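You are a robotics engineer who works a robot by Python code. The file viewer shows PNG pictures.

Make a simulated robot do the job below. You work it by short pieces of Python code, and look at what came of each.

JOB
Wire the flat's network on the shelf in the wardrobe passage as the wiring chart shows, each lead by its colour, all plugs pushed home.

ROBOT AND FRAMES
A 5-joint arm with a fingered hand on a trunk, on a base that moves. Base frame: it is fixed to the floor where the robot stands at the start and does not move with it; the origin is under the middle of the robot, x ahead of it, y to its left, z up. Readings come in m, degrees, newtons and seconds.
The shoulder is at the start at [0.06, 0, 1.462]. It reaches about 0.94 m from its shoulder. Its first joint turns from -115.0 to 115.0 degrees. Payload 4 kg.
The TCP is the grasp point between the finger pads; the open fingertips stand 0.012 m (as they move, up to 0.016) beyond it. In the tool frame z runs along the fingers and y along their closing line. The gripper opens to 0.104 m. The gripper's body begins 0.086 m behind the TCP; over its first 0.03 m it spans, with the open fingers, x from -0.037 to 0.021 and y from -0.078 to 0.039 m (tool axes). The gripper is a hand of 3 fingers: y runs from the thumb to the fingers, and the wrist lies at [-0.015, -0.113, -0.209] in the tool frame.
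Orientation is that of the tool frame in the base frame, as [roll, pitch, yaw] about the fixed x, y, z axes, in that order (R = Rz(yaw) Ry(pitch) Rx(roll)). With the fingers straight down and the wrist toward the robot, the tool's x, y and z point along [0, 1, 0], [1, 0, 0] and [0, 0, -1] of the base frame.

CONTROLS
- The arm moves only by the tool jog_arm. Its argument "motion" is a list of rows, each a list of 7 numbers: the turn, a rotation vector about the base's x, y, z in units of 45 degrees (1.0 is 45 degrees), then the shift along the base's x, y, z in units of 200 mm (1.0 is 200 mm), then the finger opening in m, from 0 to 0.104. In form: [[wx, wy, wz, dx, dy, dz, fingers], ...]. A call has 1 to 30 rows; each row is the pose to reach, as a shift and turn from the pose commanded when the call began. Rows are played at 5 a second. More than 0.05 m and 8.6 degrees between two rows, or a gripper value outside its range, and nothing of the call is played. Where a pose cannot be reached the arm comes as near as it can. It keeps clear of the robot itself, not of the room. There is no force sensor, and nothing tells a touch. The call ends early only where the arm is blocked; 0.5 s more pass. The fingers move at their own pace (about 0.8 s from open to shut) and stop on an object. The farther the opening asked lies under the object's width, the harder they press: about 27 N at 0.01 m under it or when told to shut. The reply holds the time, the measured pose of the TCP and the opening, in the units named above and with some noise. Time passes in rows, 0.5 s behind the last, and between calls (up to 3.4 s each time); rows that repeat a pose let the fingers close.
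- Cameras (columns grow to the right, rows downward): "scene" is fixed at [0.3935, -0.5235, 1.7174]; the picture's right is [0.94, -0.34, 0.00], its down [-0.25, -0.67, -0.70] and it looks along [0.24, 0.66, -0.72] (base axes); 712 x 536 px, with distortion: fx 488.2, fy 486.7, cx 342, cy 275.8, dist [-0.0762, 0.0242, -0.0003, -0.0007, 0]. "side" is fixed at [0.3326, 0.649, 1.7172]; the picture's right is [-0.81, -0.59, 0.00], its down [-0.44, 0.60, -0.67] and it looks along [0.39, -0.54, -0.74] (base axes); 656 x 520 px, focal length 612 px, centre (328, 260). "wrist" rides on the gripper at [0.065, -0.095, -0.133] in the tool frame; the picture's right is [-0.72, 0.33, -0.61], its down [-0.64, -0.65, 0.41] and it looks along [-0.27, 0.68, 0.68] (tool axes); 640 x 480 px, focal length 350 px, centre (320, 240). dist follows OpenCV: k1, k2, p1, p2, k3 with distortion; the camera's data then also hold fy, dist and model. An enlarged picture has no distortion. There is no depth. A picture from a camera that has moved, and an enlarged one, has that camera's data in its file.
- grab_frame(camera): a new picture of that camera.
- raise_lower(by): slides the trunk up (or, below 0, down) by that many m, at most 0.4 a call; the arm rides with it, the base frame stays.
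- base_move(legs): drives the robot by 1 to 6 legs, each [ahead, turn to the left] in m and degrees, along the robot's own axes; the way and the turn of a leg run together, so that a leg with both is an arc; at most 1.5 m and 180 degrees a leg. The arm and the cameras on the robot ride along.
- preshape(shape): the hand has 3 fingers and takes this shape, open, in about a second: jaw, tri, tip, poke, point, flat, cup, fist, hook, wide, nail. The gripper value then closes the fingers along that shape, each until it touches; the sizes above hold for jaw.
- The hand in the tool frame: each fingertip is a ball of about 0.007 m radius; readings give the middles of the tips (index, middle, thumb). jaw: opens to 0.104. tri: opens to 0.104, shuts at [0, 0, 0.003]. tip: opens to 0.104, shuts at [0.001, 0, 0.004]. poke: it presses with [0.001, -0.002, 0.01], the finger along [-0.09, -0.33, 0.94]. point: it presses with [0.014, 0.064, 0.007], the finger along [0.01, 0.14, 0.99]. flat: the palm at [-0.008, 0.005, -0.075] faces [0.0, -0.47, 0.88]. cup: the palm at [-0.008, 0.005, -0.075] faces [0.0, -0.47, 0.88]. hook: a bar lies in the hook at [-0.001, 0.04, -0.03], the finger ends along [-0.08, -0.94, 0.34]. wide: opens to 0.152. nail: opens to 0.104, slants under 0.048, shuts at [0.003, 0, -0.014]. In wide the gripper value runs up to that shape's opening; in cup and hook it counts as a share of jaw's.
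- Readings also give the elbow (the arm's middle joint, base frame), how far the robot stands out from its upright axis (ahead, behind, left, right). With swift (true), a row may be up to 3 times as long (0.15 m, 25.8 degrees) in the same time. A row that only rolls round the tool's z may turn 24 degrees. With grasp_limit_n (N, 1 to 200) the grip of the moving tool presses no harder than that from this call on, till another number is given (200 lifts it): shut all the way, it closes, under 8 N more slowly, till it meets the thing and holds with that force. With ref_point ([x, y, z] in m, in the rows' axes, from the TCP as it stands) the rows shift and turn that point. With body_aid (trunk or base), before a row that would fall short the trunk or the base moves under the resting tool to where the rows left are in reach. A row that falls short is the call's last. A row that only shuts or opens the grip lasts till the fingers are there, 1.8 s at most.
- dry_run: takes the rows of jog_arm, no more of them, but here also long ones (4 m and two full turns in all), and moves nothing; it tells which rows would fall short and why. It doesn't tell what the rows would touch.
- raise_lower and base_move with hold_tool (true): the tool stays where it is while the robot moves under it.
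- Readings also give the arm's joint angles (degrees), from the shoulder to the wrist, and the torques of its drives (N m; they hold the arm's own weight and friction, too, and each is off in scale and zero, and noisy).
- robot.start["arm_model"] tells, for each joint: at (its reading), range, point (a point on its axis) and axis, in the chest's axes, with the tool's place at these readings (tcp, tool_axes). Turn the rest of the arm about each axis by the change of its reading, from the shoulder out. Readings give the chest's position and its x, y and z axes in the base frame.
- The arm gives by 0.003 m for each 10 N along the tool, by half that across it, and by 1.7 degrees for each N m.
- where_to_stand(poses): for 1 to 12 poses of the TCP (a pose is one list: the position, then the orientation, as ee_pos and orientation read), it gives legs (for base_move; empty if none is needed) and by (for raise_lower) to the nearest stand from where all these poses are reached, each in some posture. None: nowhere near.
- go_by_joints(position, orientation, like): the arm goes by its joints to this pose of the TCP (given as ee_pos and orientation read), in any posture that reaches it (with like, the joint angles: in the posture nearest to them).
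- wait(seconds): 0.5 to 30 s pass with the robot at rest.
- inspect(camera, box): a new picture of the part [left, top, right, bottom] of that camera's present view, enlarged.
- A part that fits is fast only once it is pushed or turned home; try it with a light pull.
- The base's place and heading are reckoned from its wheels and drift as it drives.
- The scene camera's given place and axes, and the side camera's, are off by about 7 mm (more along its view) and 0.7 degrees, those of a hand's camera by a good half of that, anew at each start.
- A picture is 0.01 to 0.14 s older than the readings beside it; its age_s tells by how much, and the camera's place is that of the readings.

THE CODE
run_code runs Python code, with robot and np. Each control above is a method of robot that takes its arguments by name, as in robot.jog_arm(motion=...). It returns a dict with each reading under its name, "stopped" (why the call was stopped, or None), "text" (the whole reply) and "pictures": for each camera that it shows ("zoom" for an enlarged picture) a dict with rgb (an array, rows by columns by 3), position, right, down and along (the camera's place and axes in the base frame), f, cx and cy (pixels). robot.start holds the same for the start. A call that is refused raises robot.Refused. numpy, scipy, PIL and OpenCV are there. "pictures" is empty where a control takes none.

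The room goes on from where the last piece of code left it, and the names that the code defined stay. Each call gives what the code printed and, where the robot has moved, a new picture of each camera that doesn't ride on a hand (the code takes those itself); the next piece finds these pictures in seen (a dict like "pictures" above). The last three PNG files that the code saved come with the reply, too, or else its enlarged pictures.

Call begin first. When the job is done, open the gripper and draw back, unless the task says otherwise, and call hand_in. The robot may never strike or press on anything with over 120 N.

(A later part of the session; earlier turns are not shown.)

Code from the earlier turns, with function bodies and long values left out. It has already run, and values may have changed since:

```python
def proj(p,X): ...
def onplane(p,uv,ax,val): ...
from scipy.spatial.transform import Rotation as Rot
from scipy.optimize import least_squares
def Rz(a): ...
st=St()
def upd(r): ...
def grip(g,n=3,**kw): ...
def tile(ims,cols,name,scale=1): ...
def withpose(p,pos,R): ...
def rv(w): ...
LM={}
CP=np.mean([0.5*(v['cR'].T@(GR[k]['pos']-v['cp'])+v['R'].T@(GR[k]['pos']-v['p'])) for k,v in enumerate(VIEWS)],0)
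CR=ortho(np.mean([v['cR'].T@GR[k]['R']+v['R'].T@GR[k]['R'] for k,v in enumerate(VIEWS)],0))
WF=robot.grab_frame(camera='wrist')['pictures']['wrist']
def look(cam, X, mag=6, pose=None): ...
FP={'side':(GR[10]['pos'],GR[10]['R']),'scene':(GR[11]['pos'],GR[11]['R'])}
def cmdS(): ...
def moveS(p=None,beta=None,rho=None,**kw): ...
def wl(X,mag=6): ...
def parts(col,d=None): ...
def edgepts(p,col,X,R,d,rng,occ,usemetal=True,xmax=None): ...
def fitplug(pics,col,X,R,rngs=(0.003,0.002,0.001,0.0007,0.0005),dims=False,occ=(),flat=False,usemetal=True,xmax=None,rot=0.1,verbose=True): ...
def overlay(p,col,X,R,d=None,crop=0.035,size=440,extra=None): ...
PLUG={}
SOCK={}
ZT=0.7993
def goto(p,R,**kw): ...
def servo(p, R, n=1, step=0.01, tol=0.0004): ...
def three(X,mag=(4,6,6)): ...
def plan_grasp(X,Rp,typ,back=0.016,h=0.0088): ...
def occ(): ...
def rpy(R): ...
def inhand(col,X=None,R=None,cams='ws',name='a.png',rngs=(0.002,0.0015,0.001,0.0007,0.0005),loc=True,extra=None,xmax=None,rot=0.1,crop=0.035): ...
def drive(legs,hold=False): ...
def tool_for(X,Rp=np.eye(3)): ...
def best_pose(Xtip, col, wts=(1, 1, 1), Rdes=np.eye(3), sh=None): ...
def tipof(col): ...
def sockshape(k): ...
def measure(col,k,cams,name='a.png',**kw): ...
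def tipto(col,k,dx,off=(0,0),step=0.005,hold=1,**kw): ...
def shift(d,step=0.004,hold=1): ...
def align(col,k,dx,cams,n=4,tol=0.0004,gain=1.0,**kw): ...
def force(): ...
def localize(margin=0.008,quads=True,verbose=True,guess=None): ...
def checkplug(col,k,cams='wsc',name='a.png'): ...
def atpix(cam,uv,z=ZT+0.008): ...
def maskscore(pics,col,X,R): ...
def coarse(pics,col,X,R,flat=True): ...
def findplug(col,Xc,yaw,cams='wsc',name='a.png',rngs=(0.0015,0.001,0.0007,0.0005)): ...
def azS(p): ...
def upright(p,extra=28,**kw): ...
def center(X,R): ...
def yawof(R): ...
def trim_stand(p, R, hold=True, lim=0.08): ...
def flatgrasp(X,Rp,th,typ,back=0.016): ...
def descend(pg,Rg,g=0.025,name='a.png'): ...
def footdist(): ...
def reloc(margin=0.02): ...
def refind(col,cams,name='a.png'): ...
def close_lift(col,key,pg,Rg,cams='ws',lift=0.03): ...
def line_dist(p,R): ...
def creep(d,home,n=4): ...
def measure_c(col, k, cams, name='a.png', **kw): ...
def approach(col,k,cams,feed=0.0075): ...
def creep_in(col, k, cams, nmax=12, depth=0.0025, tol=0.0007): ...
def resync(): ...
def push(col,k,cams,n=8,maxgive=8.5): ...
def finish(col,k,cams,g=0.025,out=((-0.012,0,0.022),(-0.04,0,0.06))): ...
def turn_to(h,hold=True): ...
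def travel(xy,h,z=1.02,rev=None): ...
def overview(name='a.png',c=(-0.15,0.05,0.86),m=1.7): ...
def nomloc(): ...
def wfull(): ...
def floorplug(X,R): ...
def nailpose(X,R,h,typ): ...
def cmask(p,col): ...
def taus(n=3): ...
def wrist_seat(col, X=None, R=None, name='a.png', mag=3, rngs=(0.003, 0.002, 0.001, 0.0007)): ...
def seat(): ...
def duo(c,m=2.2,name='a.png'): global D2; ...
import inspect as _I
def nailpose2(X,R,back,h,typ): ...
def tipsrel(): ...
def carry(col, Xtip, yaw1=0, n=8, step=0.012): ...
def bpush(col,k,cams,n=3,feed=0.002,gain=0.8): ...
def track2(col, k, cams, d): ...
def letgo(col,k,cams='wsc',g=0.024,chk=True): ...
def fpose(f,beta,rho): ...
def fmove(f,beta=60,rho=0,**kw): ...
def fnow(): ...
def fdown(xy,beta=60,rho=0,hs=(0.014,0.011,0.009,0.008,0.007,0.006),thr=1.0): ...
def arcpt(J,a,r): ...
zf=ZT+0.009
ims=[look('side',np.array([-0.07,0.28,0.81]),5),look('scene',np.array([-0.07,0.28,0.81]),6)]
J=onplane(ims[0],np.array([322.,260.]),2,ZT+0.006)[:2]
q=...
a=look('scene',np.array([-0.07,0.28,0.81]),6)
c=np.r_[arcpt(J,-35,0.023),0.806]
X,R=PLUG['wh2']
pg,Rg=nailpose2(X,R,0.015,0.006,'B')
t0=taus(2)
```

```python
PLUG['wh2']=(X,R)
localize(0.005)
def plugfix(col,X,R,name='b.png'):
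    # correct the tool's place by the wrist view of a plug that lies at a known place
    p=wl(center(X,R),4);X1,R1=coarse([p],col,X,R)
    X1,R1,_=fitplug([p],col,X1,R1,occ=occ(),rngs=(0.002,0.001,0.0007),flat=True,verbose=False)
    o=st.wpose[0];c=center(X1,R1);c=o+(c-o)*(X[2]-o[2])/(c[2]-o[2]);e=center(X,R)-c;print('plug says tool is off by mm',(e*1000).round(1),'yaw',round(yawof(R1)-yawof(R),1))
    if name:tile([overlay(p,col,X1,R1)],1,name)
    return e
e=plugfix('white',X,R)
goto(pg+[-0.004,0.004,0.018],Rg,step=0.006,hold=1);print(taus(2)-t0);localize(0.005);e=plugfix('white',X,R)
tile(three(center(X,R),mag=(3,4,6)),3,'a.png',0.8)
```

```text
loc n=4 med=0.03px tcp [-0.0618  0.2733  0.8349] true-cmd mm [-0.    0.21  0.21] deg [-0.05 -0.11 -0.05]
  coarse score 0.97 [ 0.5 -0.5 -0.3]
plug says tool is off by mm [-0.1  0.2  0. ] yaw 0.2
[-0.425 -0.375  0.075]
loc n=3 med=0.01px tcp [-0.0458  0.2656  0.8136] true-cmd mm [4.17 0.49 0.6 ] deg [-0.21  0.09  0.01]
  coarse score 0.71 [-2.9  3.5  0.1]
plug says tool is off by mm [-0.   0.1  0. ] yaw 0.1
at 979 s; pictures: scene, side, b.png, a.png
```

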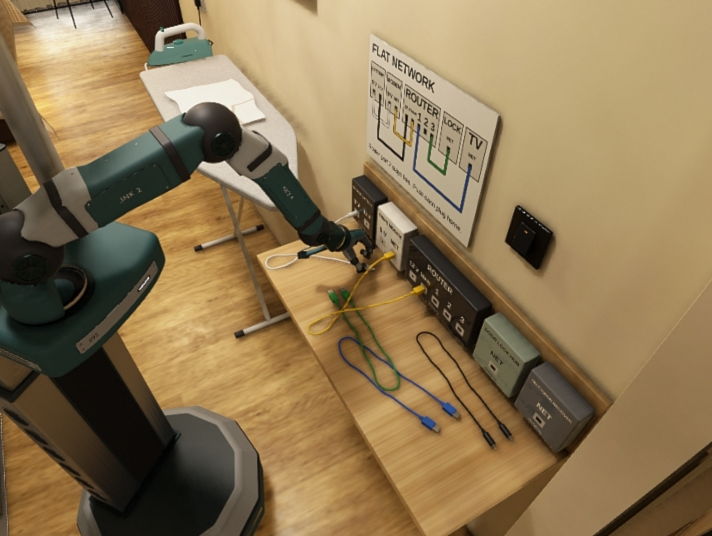

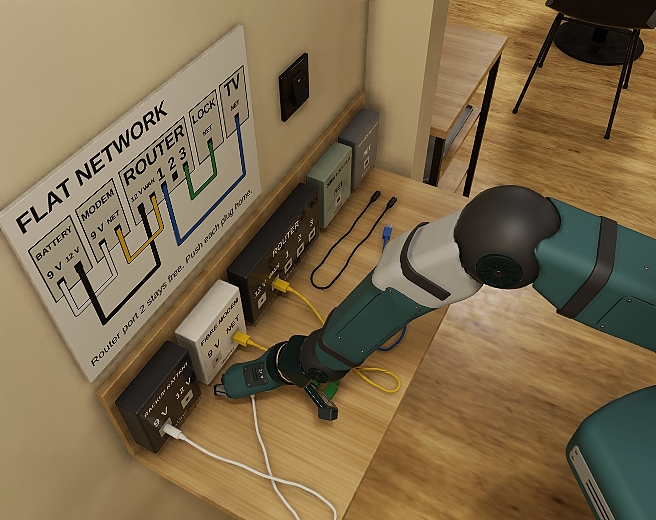

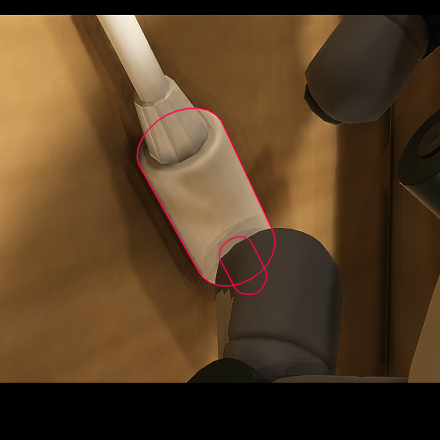

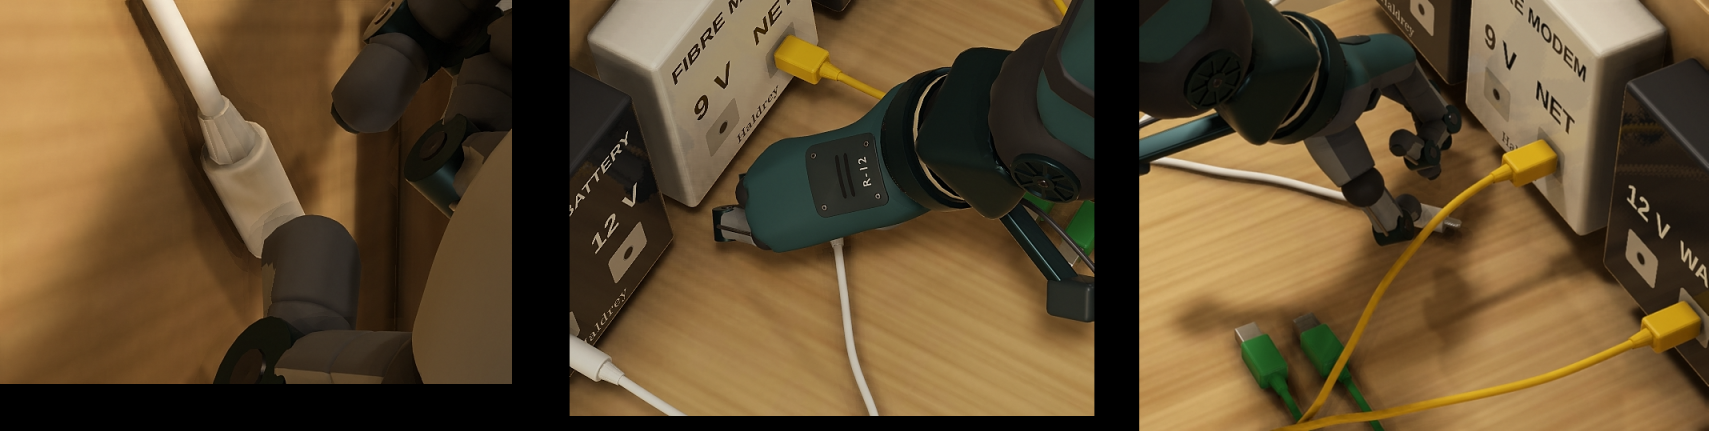

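```python
def naildown(pg,Rg):
    servo(pg+[0,0,0.008],Rg,1,step=0.005,tol=0.0012);t0=taus(2)
    for dz in [0.004,0.002,0.0005,-0.001,-0.0025]:
        goto(pg+[0,0,dz],Rg,step=0.003,hold=1);t=taus(2);g=localize(0.005,verbose=False)
        ft=np.array(st.r['fingertips']);print(dz,(t-t0).round(2),'tip heights mm',(((st.tp+ft@st.tR.T)[:,2]-ZT)*1000).round(1),'err',((st.tp-pg)*1000).round(1))
        if t[0]-t0[0]>2.2:break
def nailshut(col,key,cams,lift=0.02):
    for lim in [5,10]:
        grip(0.0,4,grasp_limit_n=lim);print(lim,st.w,st.r['fingertips'])
    inhand(col,*PLUG[key],cams=cams,name='b.png');tipsrel()
    moveS(cmdS()[0]+[0,0,lift],step=0.005,hold=1)
    inhand(col,cams=cams,name='a.png');tipsrel()
st.tso=st.tp-st.Rso@st.cmd_p
naildown(pg,Rg);nailshut('white','wh2','wc')
```

```text
servo err mm [-0.96 -0.9  -0.84] deg [-0.23  0.1  -0.11]
0.004 [-0.1  -0.43  0.05] tip heights mm [ 8.3 43.6 10.8] err [0.4 0.5 3.7]
0.002 [ 0.2  -0.02  0.05] tip heights mm [ 7.1 42.4  9.6] err [1.4 0.2 2.5]
0.0005 [1.28 0.95 0.52] tip heights mm [ 8.3 41.6  8.8] err [1.  1.  1.8]
-0.001 [2.35 1.27 0.92] tip heights mm [ 8.3 41.6  8.7] err [1.  1.  1.7]
5 0.0098 [[0.0032, 0.0113, -0.0135], [-0.0095, -0.0026, -0.0555], [0.0015, -0.0129, -0.0161]]
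10 0.0089 [[0.0027, 0.0107, -0.0146], [-0.0092, -0.0032, -0.0582], [0.0027, -0.013, -0.0151]]
white X [-0.043   0.258   0.8059] rpy [ -0.    0.1 -47.8] n [44, 0, 41, 16] med 0.45
  pinch in plug frame mm [ -3.    1.5 -11.5] a_tool [-0.839 -0.003  0.545] b_tool [-0.001  1.     0.005] w 0.0089
  tips in plug frame [[-14.9, 12.2, 1.8], [-15.1, -11.5, 2.2]] theta 33.0
white X [-0.0432  0.2581  0.8212] rpy [ -0.2   0.4 -44.9] n [45, 0, 39, 10] med 0.41
  pinch in plug frame mm [ -2.4   1.5 -11.1] a_tool [-0.836  0.048  0.547] b_tool [ 0.042  0.999 -0.023] w 0.008
  tips in plug frame [[-13.3, 10.8, 2.4], [-14.3, -11.2, 2.9]] theta 33.2
at 991 s; pictures: scene, side, b.png, a.png
```

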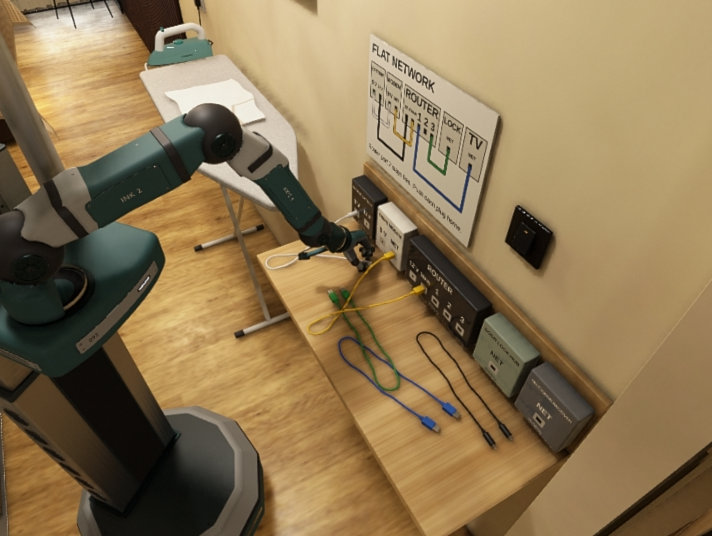

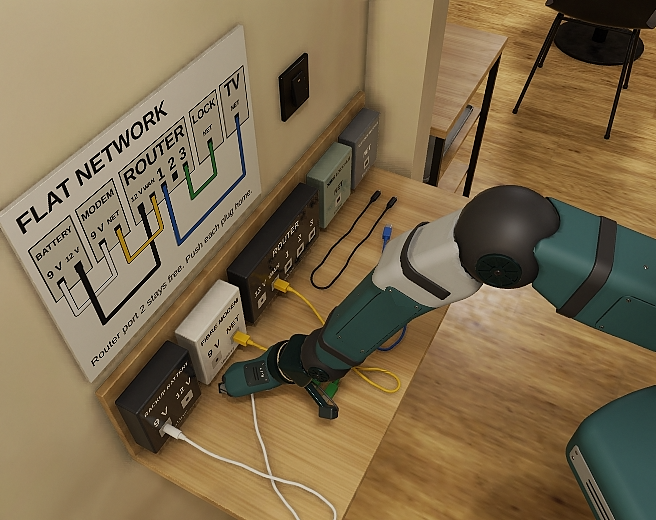

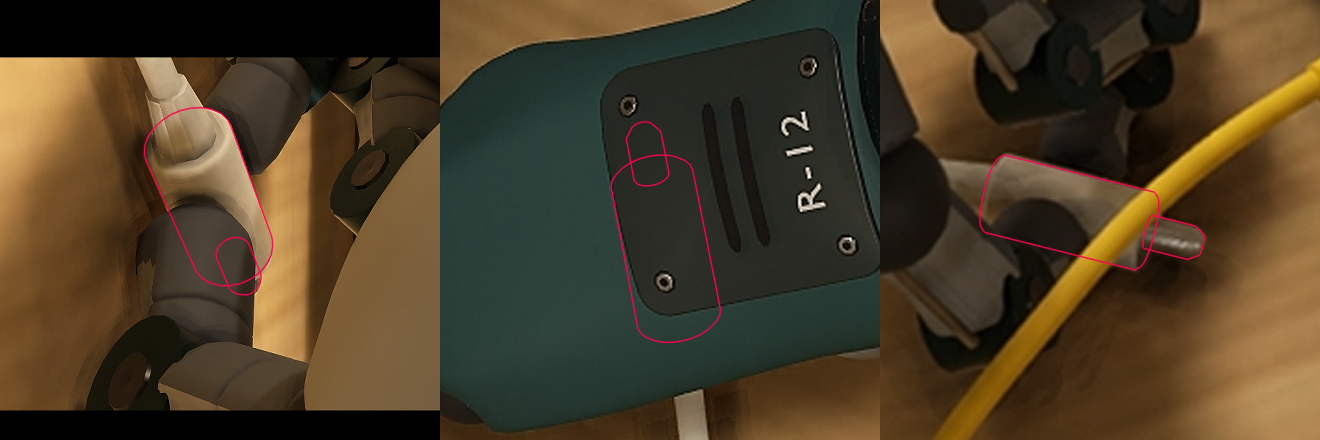

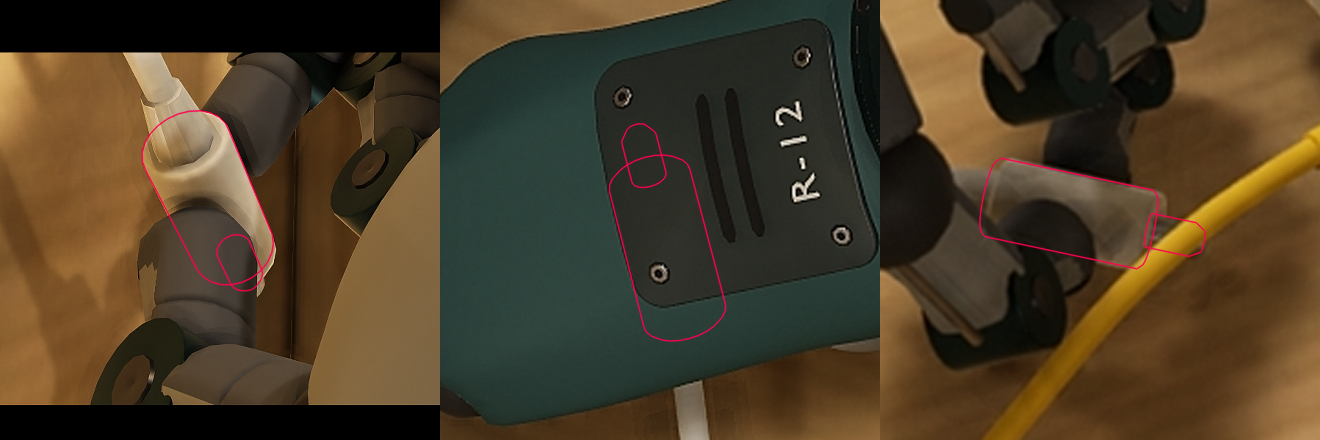

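```python
st.dR=np.eye(3)
shift([-0.012,0.02,0.015],step=0.005);inhand('white',cams='wc',name=None)
P=carry('white',SOCK['mod9']+[-0.03,0,0],n=5)
for p,x in P:moveS(p,x[0],x[1],step=0.008,astep=3)
grip(0.0,2)
measure('white','mod9','wc',name='a.png',rngs=(0.003,0.002,0.0015,0.001,0.0007,0.0005));tipsrel()
duo(SOCK['mod9']-[0.05,0,0],3,'b.png')
```

```text
white X [-0.0558  0.2759  0.8381] rpy [ -0.3  -2.9 -47.1] n [40, 0, 32, 9] med 0.38
  pinch in plug frame mm [ -3.9   2.1 -11.7] a_tool [-0.866 -0.024  0.5  ] b_tool [-0.019  1.     0.015] w 0.0083
[-0.057  0.28   0.834] [ 55.8 -58.1] [-15.3   0.  -37.7] [ 17.64 -17.63  68.51   4.92 -58.13   0.58]
[-0.055  0.278  0.84 ] [ 60.9 -68.8] [-22.8   0.  -28.3] [ 17.97 -17.2   64.62  13.47 -68.78   0.59]
[-0.052  0.277  0.845] [ 64.  -79.1] [-28.6   0.  -18.8] [ 18.2  -16.96  62.29  18.7  -79.14   0.6 ]
[-0.048  0.276  0.85 ] [ 65.9 -89.4] [-33.3   0.   -9.4] [ 18.33 -17.    61.09  21.85 -89.39   0.6 ]
[-0.044  0.275  0.856] [ 67.  -99.6] [-37.5   0.   -0. ] [ 18.35 -17.28  60.76  23.52 -99.63   0.6 ]
localize failed 0
localize failed 0
white X [-0.0397  0.2782  0.8654] rpy [-37.5  -0.5  -0.4] n [40, 0, 6, 2] med 0.53
  pinch in plug frame mm [ -3.    3.1 -12.4] a_tool [-0.867 -0.034  0.498] b_tool [-0.028  0.999  0.02 ] w 0.0086
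  TIP - socket mm [-30.9   -0.45   1.2 ] rpy [-37.5  -0.5  -0.4] tau [ -0.11 -17.33  -4.16  -0.31  -0.05]
  tips in plug frame [[-13.9, 11.5, 1.7], [-13.0, -10.6, 2.2]] theta 29.8
at 1000 s; pictures: scene, side, a.png, b.png
```

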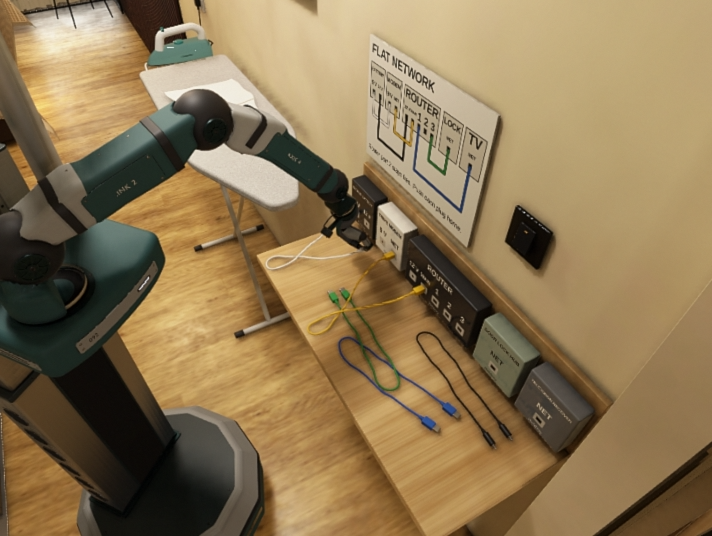

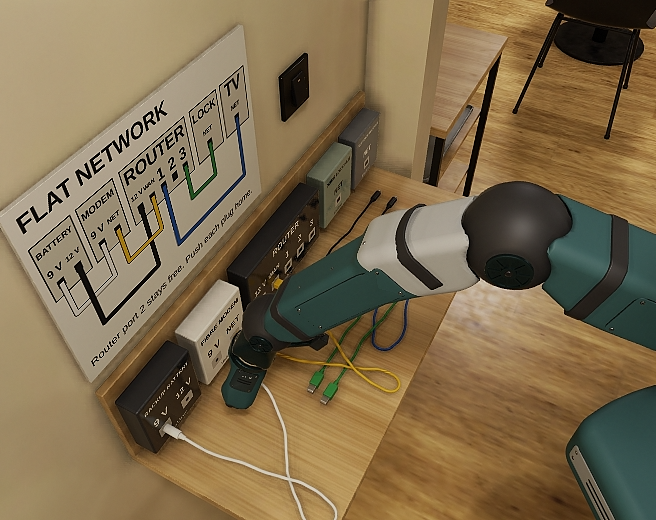

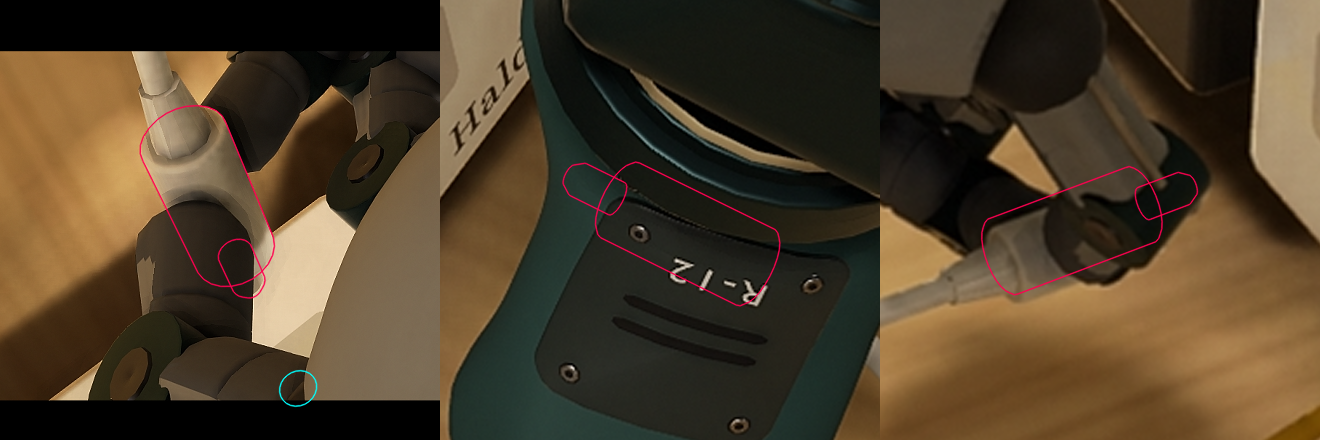

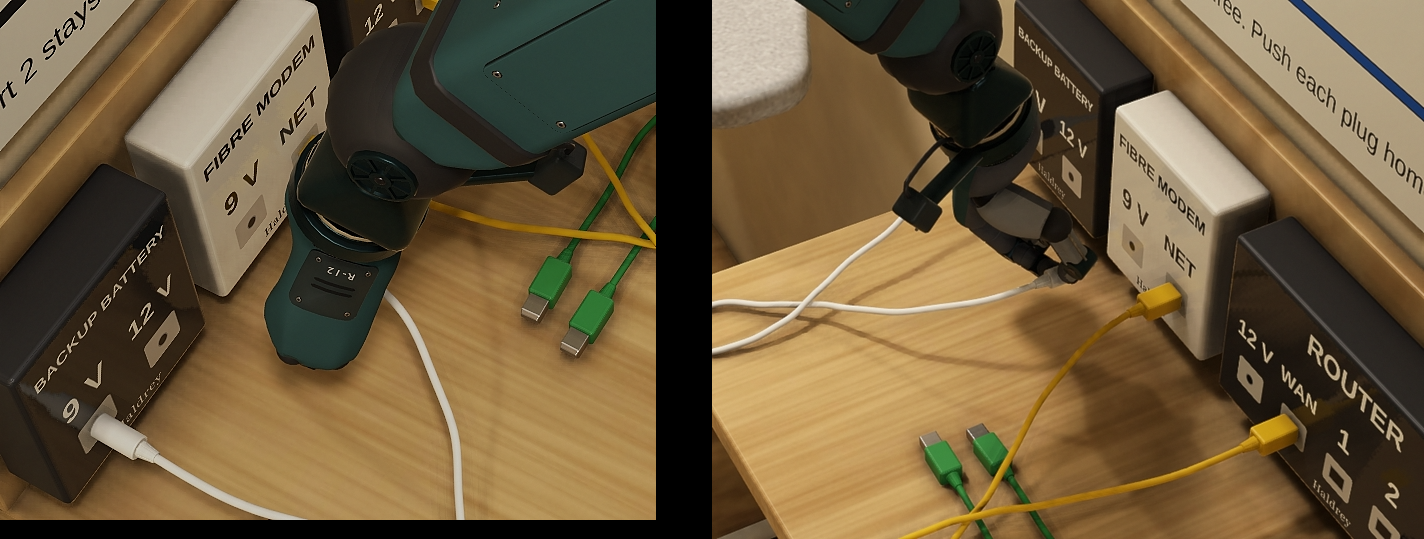

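```python
print({k:(v[0].round(3)) for k,v in FP.items()})
print({n:L['X'].round(3).tolist() for n,L in LM.items()})
w=robot.grab_frame(camera='wrist')['pictures']['wrist'];tile([w],1,'a.png',1.6)
```

```text
{'side': array([-0.419,  0.676,  1.724]), 'scene': array([-0.529, -0.5  ,  1.714])}
{'bat9': [0.0, 0.414, 0.864], 'bat12': [0.0, 0.359, 0.864], 'mod9': [-0.0, 0.278, 0.864], 'modN': [-0.0, 0.224, 0.865], 't_bat9': [0.0, 0.414, 0.897], 't_bat12': [0.0, 0.36, 0.897], 't_mod9': [0.0, 0.279, 0.897], 't_modN': [0.0, 0.225, 0.897], 'BACKUP': [0.0, 0.414, 0.938], 'BATTERY': [0.0, 0.363, 0.938], 'FIBRE': [0.0, 0.283, 0.938], 'MODEM': [0.0, 0.229, 0.938], 'H_bat': [0.0, 0.387, 0.841], 'H_mod': [0.0, 0.251, 0.84], 'r12': [0.0, 0.138, 0.864], 'wan': [0.0, 0.092, 0.864], 'r1': [0.0, 0.046, 0.864], 'r2': [0.0, 0.0, 0.864], 'r3': [0.0, -0.046, 0.864], 't_r12': [0.0, 0.139, 0.897], 't_wan': [0.0, 0.093, 0.897], 't_r1': [0.0, 0.047, 0.897], 't_r2': [0.0, 0.0, 0.897], 't_r3': [0.0, -0.045, 0.897], 'ROU': [0.0, 0.067, 0.938], 'TER': [0.0, 0.022, 0.938], 'H_r': [0.0, 0.046, 0.84], 'lock': [-0.0, -0.159, 0.864], 'tv': [-0.0, -0.294, 0.864], 't_lock': [0.0, -0.159, 0.897], 't_tv': [0.0, -0.294, 0.897], 'DOOR': [0.0, -0.132, 0.938], 'HUB': [0.0, -0.185, 0.938], 'TELE': [0.0, -0.269, 0.938], 'RECE': [0.0, -0.321, 0.938], 'H_lock': [0.0, -0.159, 0.84], 'H_tv': [0.0, -0.295, 0.84], 'cFLAT': [0.05, 0.405, 1.295], 'cWORK': [0.05, 0.256, 1.295], 'cBAT': [0.05, 0.416, 1.249], 'cMOD': [0.05, 0.348, 1.249], 'cROU': [0.05, 0.245, 1.249], 'cLOCK': [0.05, 0.144, 1.249], 'cTV': [0.05, 0.076, 1.248], 'c9': [0.05, 0.417, 1.208], 'c9b': [0.05, 0.349, 1.207], 'c12': [0.05, 0.281, 1.207], 'c123': [0.05, 0.223, 1.207], 'cNET': [0.05, 0.144, 1.207], 'cNET2': [0.05, 0.076, 1.206], 'cRouter': [0.05, 0.405, 1.047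], 'cstays': [0.05, 0.314, 1.047], 'cfree': [0.05, 0.233, 1.047], 'cplug': [0.05, 0.16, 1.047], 'chome': [0.05, 0.092, 1.047], 'cb1': [0.05, 0.402, 1.09], 'cb2': [0.05, 0.291, 1.09], 'cb3': [0.05, 0.245, 1.088], 'cb4': [0.05, 0.077, 1.089], 'cg1': [0.05, 0.199, 1.141], 'cg2': [0.05, 0.144, 1.141], 'cy': [0.05, 0.279, 1.141]}
at 1000 s; pictures: a.png
```

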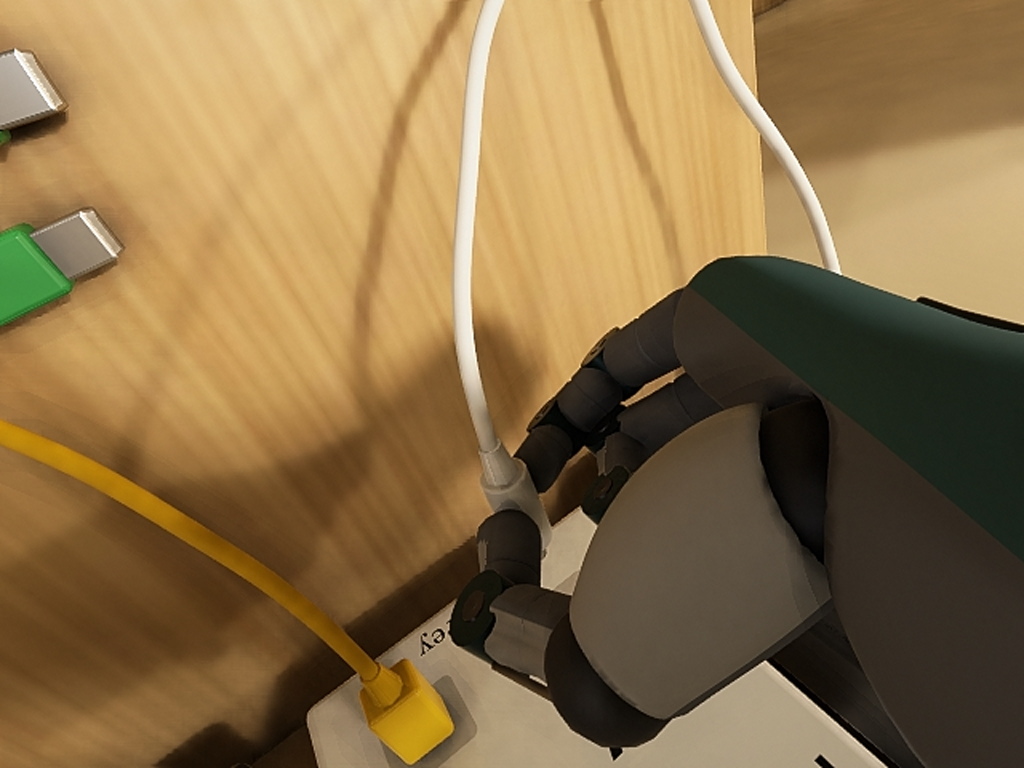

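```python
REF={}
for k,uv in [('gr1',(316,381)),('gr2',(328,393))]:
    PLUG[k]=findplug('green',atpix('side',uv),90,cams='sc',name=None);REF[k]=('green',)+PLUG[k]
c=SOCK['modN']-[0.01,0,0]
Xy,Ry_,_=fitplug([look('scene',c)],'yellow',np.array([-0.0003,0.2245,0.8643]),Rot.from_euler('xyz',[0.4,1.0,0.7],degrees=True).as_matrix(),rngs=(0.0007,0.0005),usemetal=False)
REF['modN']=('yellow',np.array([-0.0003,0.2245,0.8643]),Rot.from_euler('xyz',[0.4,1.0,0.7],degrees=True).as_matrix())
def nailocc(tp,tR,ft):
    ft=np.array(ft);i,t=ft[0],ft[2];W=lambda x:tp+tR@x
    return [(W(i+[0,0.002,0]),W(i+[0.001,0.018,-0.008]),0.0082),(W(t+[0,-0.002,0]),W(t+[0,-0.022,-0.007]),0.0088),(W(t+[0,-0.022,-0.007]),W(t+[0,-0.036,-0.035]),0.0125),(W(t+[0,-0.036,-0.035]),W(t+[0,-0.04,-0.07]),0.02)]
def locref(guess=None,name=None,verbose=True,sp=0.003,sa=0.006,refs=None):
    p,R=cmdS() if guess is None else guess
    p0,R0=p+R@CP,R@CR;W0=withpose(WF,p0,R0);Z=[]
    for k,(col,X,Rp) in REF.items():
        if refs is not None and k not in refs:continue
        c=center(X,Rp);d=(c-p0)@R0
        if d[2]<0.05:continue
        uv=proj(W0,c)
        if -10<uv[0]<650 and -10<uv[1]<490:Z.append((k,col,X,Rp,look('wrist',c,3,(p0,R0))))
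    x=np.zeros(6)
    for rng in (0.004,0.003,0.002,0.001,0.0007,0.0005):
        pos,Rc=p0+x[:3],R0@rv(x[3:]);tR=Rc@CR.T;oc=nailocc(pos-tR@CP,tR,st.r['fingertips']);E=[]
        for k,col,X,Rp,im in Z:
            q=withpose(im,pos,Rc)
            for kk,a,b,s,N,uv,pxmm in edgepts(q,col,X,Rp,None,rng,oc,usemetal=k not in SOCK):
                Ps=parts(col)[kk];E.append((im,(Ps[a]*(1-s)+Ps[b]*s)@Rp.T+X,N,uv,pxmm,k))
        def f(x):
            pos,Rc=p0+x[:3],R0@rv(x[3:])
            return np.concatenate([((proj(withpose(im,pos,Rc),P)-uv)*N).sum(1)/max(pxmm*(0.2 if k in SOCK else 0.5),0.5) for im,P,N,uv,pxmm,k in E if len(P)]+[x[:3]/sp*3,x[3:]/sa*3])
        s=least_squares(f,x,loss='cauchy',f_scale=max(1.5,rng*2000),x_scale=np.r_[[0.001]*3,[0.005]*3]);x=s.x
    pos,Rc=p0+x[:3],R0@rv(x[3:]);st.tR=Rc@CR.T;st.tp=pos-st.tR@CP;st.wpose=(pos,Rc)
    if verbose:print('locref',[(e[5],len(e[1])) for e in E],'med',np.median(abs(s.fun)).round(2),'true-cmd mm',((st.tp-cmdS()[0])*1000).round(2),'deg',np.degrees(Rot.from_matrix(st.tR@cmdS()[1].T).as_rotvec()).round(2))
    if name:tile([overlay(withpose(im,pos,Rc),col,X,Rp) for k,col,X,Rp,im in Z],3,name)
locref(name='a.png');locref()
```

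```text
coarse score 0.72 [ 1.2 -3.9  0.4]
green X [-0.1462  0.2182  0.8062] rpy [-0.4 -1.  91.3] n [85, 41, 92, 26] med 0.35
  coarse score 0.88 [-0.1 -6.6 -0.8]
green X [-0.1765  0.2268  0.8061] rpy [-0.4 -0.8 87.8] n [86, 40, 107, 25] med 0.29
yellow X [0.0028 0.2288 0.8593] rpy [2.3 1.  1.2] n [108] med 0.28
locref [('gr1', 11), ('gr1', 44), ('modN', 88)] med 0.34 true-cmd mm [ 0.3  -0.15  0.12] deg [ 0.81  0.39 -1.16]
locref [('gr1', 10), ('gr1', 43), ('modN', 88)] med 0.37 true-cmd mm [ 0.3  -0.15  0.12] deg [ 0.82  0.41 -1.15]
at 1000 s; pictures: a.png
```

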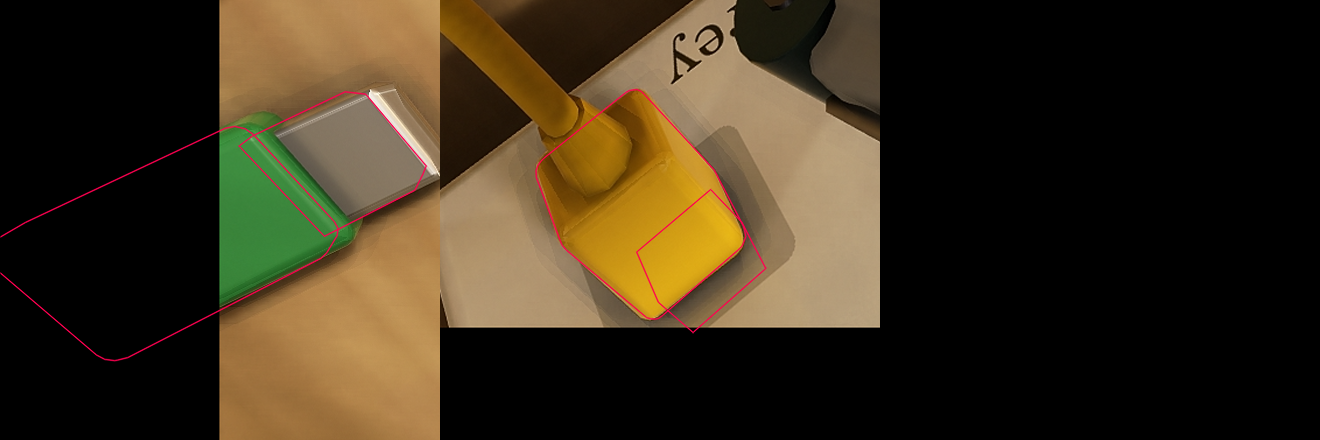

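```python
O=[]
for k in ['gr1','gr2']:
    X,R=PLUG[k];O+=[overlay(look(c,center(X,R)),'green',X,R) for c in ['side','scene']]
tile(O,4,'a.png',0.9)
nomloc()
ims=[wl(center(*PLUG['gr1']),3),wl(center(*REF['modN'][1:]),3)]
tile([overlay(ims[0],'green',*PLUG['gr1']),overlay(ims[1],*REF['modN'])],2,'b.png')
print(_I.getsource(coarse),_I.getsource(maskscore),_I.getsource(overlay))
```

```text
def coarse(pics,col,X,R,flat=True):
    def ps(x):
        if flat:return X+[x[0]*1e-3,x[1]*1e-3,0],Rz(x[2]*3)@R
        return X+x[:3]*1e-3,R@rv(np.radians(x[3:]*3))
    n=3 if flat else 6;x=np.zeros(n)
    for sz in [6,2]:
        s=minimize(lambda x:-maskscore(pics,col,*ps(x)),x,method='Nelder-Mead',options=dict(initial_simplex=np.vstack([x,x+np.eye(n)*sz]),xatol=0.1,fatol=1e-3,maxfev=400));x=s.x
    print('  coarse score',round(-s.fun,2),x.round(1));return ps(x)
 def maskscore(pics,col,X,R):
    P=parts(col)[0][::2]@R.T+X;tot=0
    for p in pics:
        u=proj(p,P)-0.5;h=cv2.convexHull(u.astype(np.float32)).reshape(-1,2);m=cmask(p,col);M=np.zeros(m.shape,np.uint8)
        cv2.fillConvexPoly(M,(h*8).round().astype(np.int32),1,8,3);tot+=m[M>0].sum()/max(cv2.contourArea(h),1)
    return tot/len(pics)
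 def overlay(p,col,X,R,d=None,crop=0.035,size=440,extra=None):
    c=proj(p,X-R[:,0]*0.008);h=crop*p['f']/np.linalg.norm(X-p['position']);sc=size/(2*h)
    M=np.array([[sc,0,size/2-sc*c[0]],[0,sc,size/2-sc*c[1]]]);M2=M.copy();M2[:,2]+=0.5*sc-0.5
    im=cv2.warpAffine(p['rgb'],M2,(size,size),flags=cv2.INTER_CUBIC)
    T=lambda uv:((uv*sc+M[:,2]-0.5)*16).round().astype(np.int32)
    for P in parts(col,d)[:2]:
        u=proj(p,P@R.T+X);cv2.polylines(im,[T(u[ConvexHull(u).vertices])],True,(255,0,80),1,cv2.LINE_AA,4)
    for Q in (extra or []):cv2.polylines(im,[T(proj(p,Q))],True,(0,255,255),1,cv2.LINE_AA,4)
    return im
at 1000 s; pictures: a.png, b.png
```

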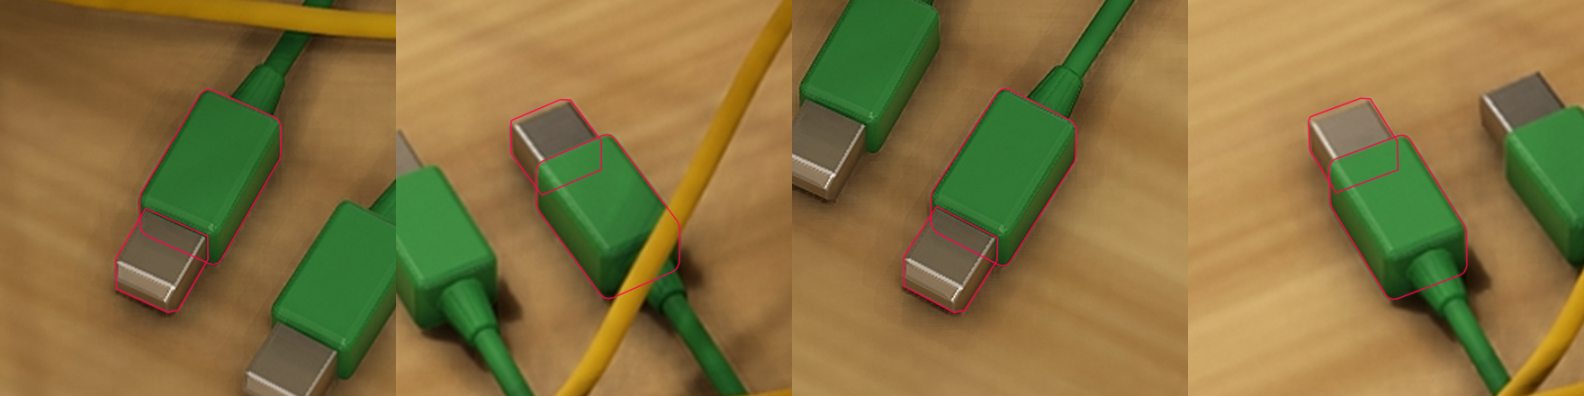

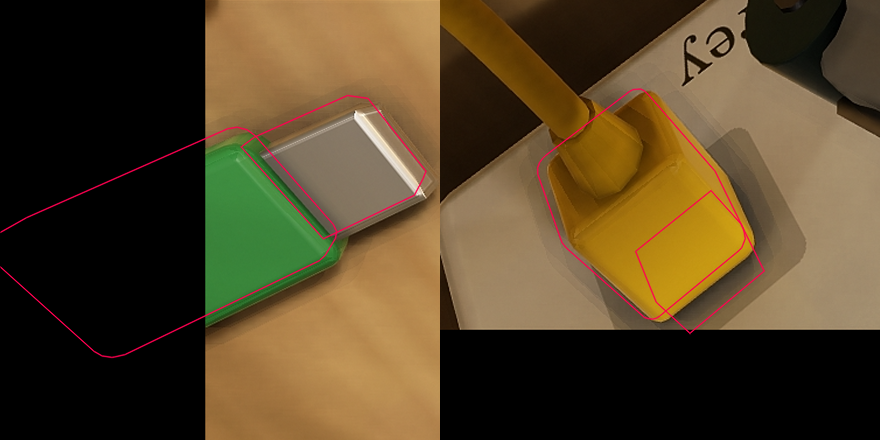

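```python
def locref(guess=None,name=None,verbose=True,sp=0.003,sa=0.005,refs=None):
    p,R=cmdS() if guess is None else guess
    p0,R0=p+R@CP,R@CR;W0=withpose(WF,p0,R0);Z=[]
    for k,(col,X,Rp) in REF.items():
        if refs is not None and k not in refs:continue
        c=center(X,Rp);d=(c-p0)@R0
        if d[2]<0.05:continue
        uv=proj(W0,c)
        if -15<uv[0]<655 and -15<uv[1]<495:Z.append((k,col,X,Rp,look('wrist',c,3,(p0,R0))))
    x=np.zeros(6)
    for rng in (0.004,0.003,0.002,0.0015,0.001,0.0007,0.0005,0.0004):
        pos,Rc=p0+x[:3],R0@rv(x[3:]);tR=Rc@CR.T;oc=nailocc(pos-tR@CP,tR,st.r['fingertips']);E=[]
        for k,col,X,Rp,im in Z:
            q=withpose(im,pos,Rc)
            for kk,a,b,s,N,uv,pxmm in edgepts(q,col,X,Rp,None,rng,oc,usemetal=(k not in SOCK) and rng<0.0008):
                Ps=parts(col)[kk];E.append((im,(Ps[a]*(1-s)+Ps[b]*s)@Rp.T+X,N,uv,pxmm,k))
        w=10 if rng>0.0012 else 1
        def f(x):
            pos,Rc=p0+x[:3],R0@rv(x[3:])
            return np.concatenate([((proj(withpose(im,pos,Rc),P)-uv)*N).sum(1)/max(pxmm*(0.2 if k in SOCK else 0.4),0.5) for im,P,N,uv,pxmm,k in E if len(P)]+[x[:3]/sp*2]+[x[3:]/sa*w]*9)
        s=least_squares(f,x,loss='cauchy',f_scale=max(1.5,rng*2000),x_scale=np.r_[[0.001]*3,[0.005]*3]);x=s.x
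    pos,Rc=p0+x[:3],R0@rv(x[3:]);st.tR=Rc@CR.T;st.tp=pos-st.tR@CP;st.wpose=(pos,Rc)
    if verbose:print('locref',[(e[5],len(e[1])) for e in E],'med',np.median(abs(s.fun)).round(2),'true-cmd mm',((st.tp-cmdS()[0])*1000).round(2),'deg',np.degrees(Rot.from_matrix(st.tR@cmdS()[1].T).as_rotvec()).round(2))
    if name:tile([overlay(withpose(im,pos,Rc),col,X,Rp) for k,col,X,Rp,im in Z],3,name)
    return True
locref(name='a.png');locref()
def fit2(col,cams,X=None,R=None,rngs=(0.002,0.0015,0.001,0.0007,0.0005),rot=0.1,name='b.png',k=None):
    if X is None:X=st.tp+st.tR@st.hX;R=st.tR@st.hR
    c=X-R[:,0]*0.010
    pics=[wl(c,5) if x=='w' else look({'s':'side','c':'scene'}[x],c) for x in cams]
    X,R,_=fitplug(pics,col,X,R,occ=nailocc(st.tp,st.tR,st.r['fingertips']),rngs=rngs,rot=rot,xmax=-0.0003)
    st.hX=st.tR.T@(X-st.tp);st.hR=st.tR.T@R;st.pX,st.pR=X,R;st.pics=pics
    print('  hX',(st.hX*1000).round(2),'a',st.hR[:,0].round(3),'tip in tool',((st.hX+st.hR[:,0]*0.0088)*1000).round(2))
    if k:print('  TIP - socket mm',((tipof(col)-SOCK[k])*1000).round(2))
    if name:tile([overlay(p,col,X,R,extra=sockshape(k) if k else None,crop=0.028,size=640) for p in pics],3,name)
fit2('white','wc',k='mod9')
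```

```text
locref [('gr1', 50), ('gr1', 37), ('modN', 104)] med 0.28 true-cmd mm [-0.77 -0.88 -0.66] deg [-0.13  0.15 -0.06]
locref [('gr1', 49), ('gr1', 37), ('modN', 105)] med 0.27 true-cmd mm [-0.76 -0.88 -0.66] deg [-0.14  0.15 -0.06]
white X [-0.0399  0.2776  0.8637] rpy [-37.7   0.5  -0.1] n [49, 4, 14, 0] med 0.55
  hX [-8.89 -2.35 -5.46] a [-0.863 -0.021  0.505] tip in tool [-16.48  -2.53  -1.01]
  TIP - socket mm [-31.08  -1.01  -0.64]
at 1000 s; pictures: a.png, b.png
```

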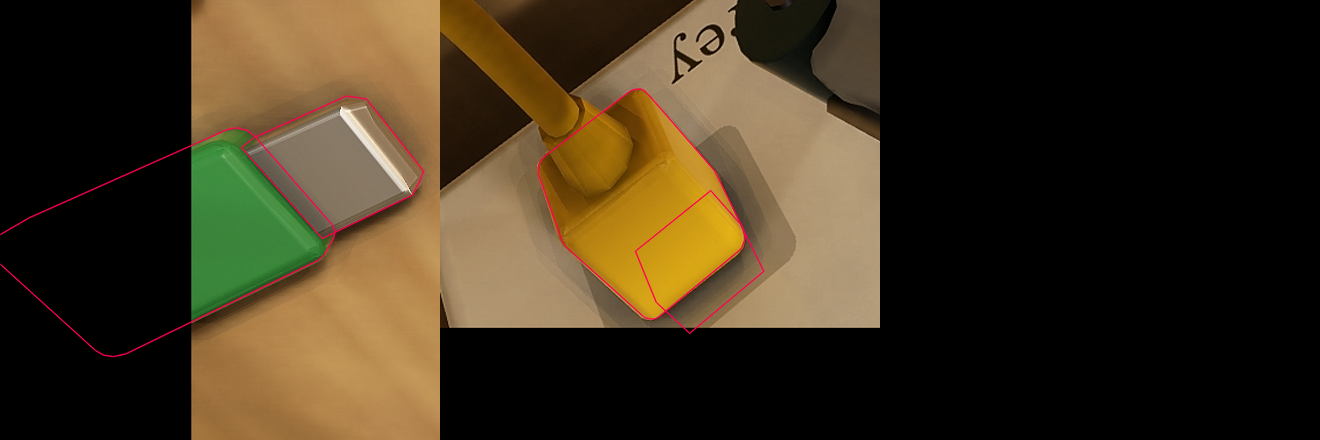

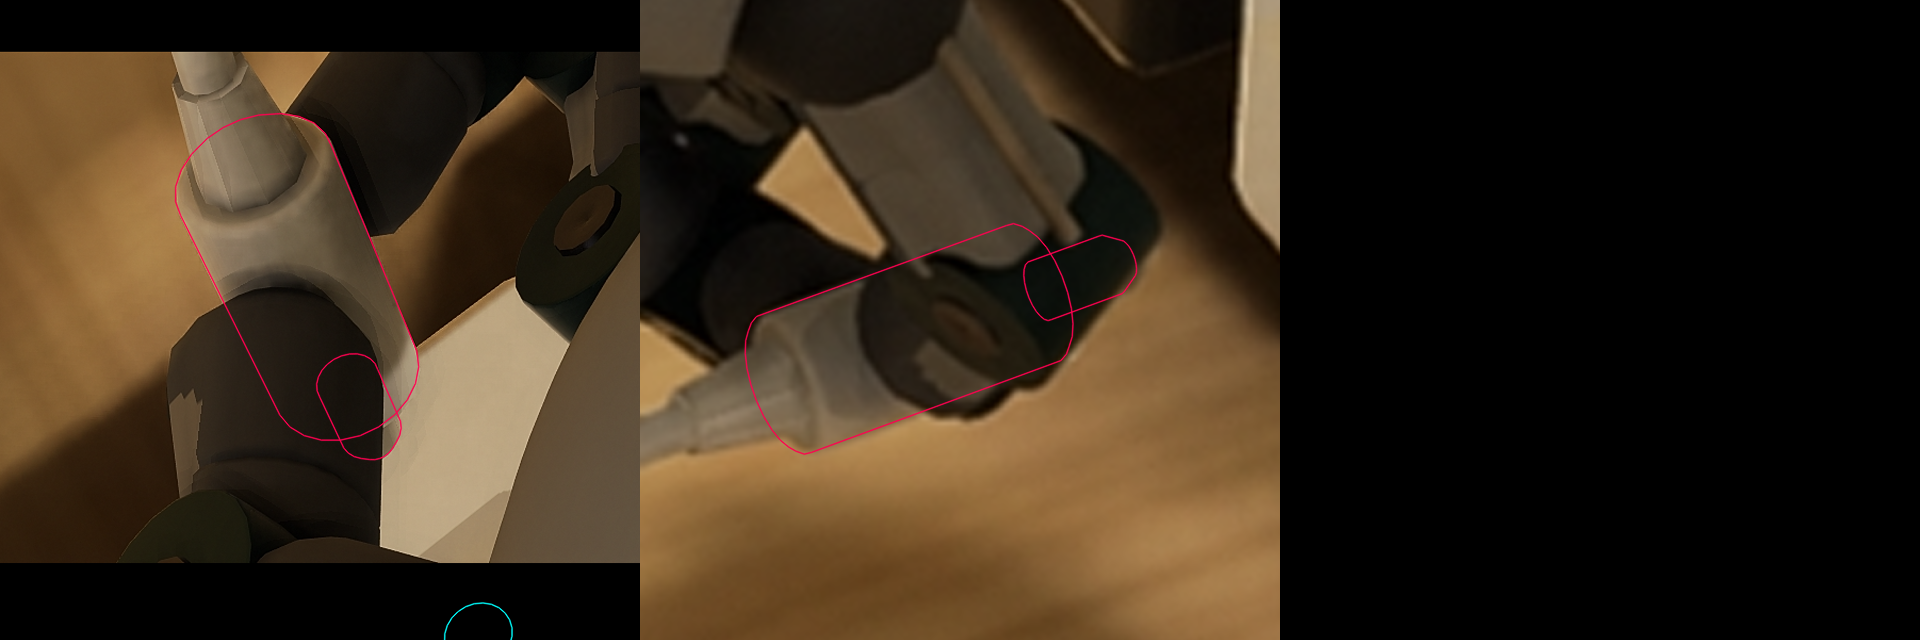

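```python
st.tso=st.tp-st.Rso@st.cmd_p
def wcrop():return robot.inspect(camera='wrist',box=[270,250,390,340])['pictures']['zoom']
W0=wcrop()
p,R,x,e=best_pose(SOCK['mod9']+[-0.033,-0.008,0.004],'white',Rdes=Rz(-28));moveS(p,x[0],x[1],step=0.006,astep=3,hold=2)
g=localize(0.006);locref(name=None)
fit2('white','wc',k='mod9',name='a.png');W1=wcrop();tile([W0,W1],2,'b.png')
```

```text
localize failed 2
localize failed 2
locref [('modN', 0)] med 0.0 true-cmd mm [0. 0. 0.] deg [-0. -0.  0.]
white X [-0.0422  0.2747  0.8695] rpy [-22.9   0.2 -27.4] n [40, 3, 0, 0] med 0.08
  hX [-8.18 -3.39 -6.89] a [-0.863 -0.01   0.505] tip in tool [-15.77  -3.47  -2.45]
  TIP - socket mm [-34.42  -7.87   5.19]
at 1003 s; pictures: scene, side, a.png, b.png
```

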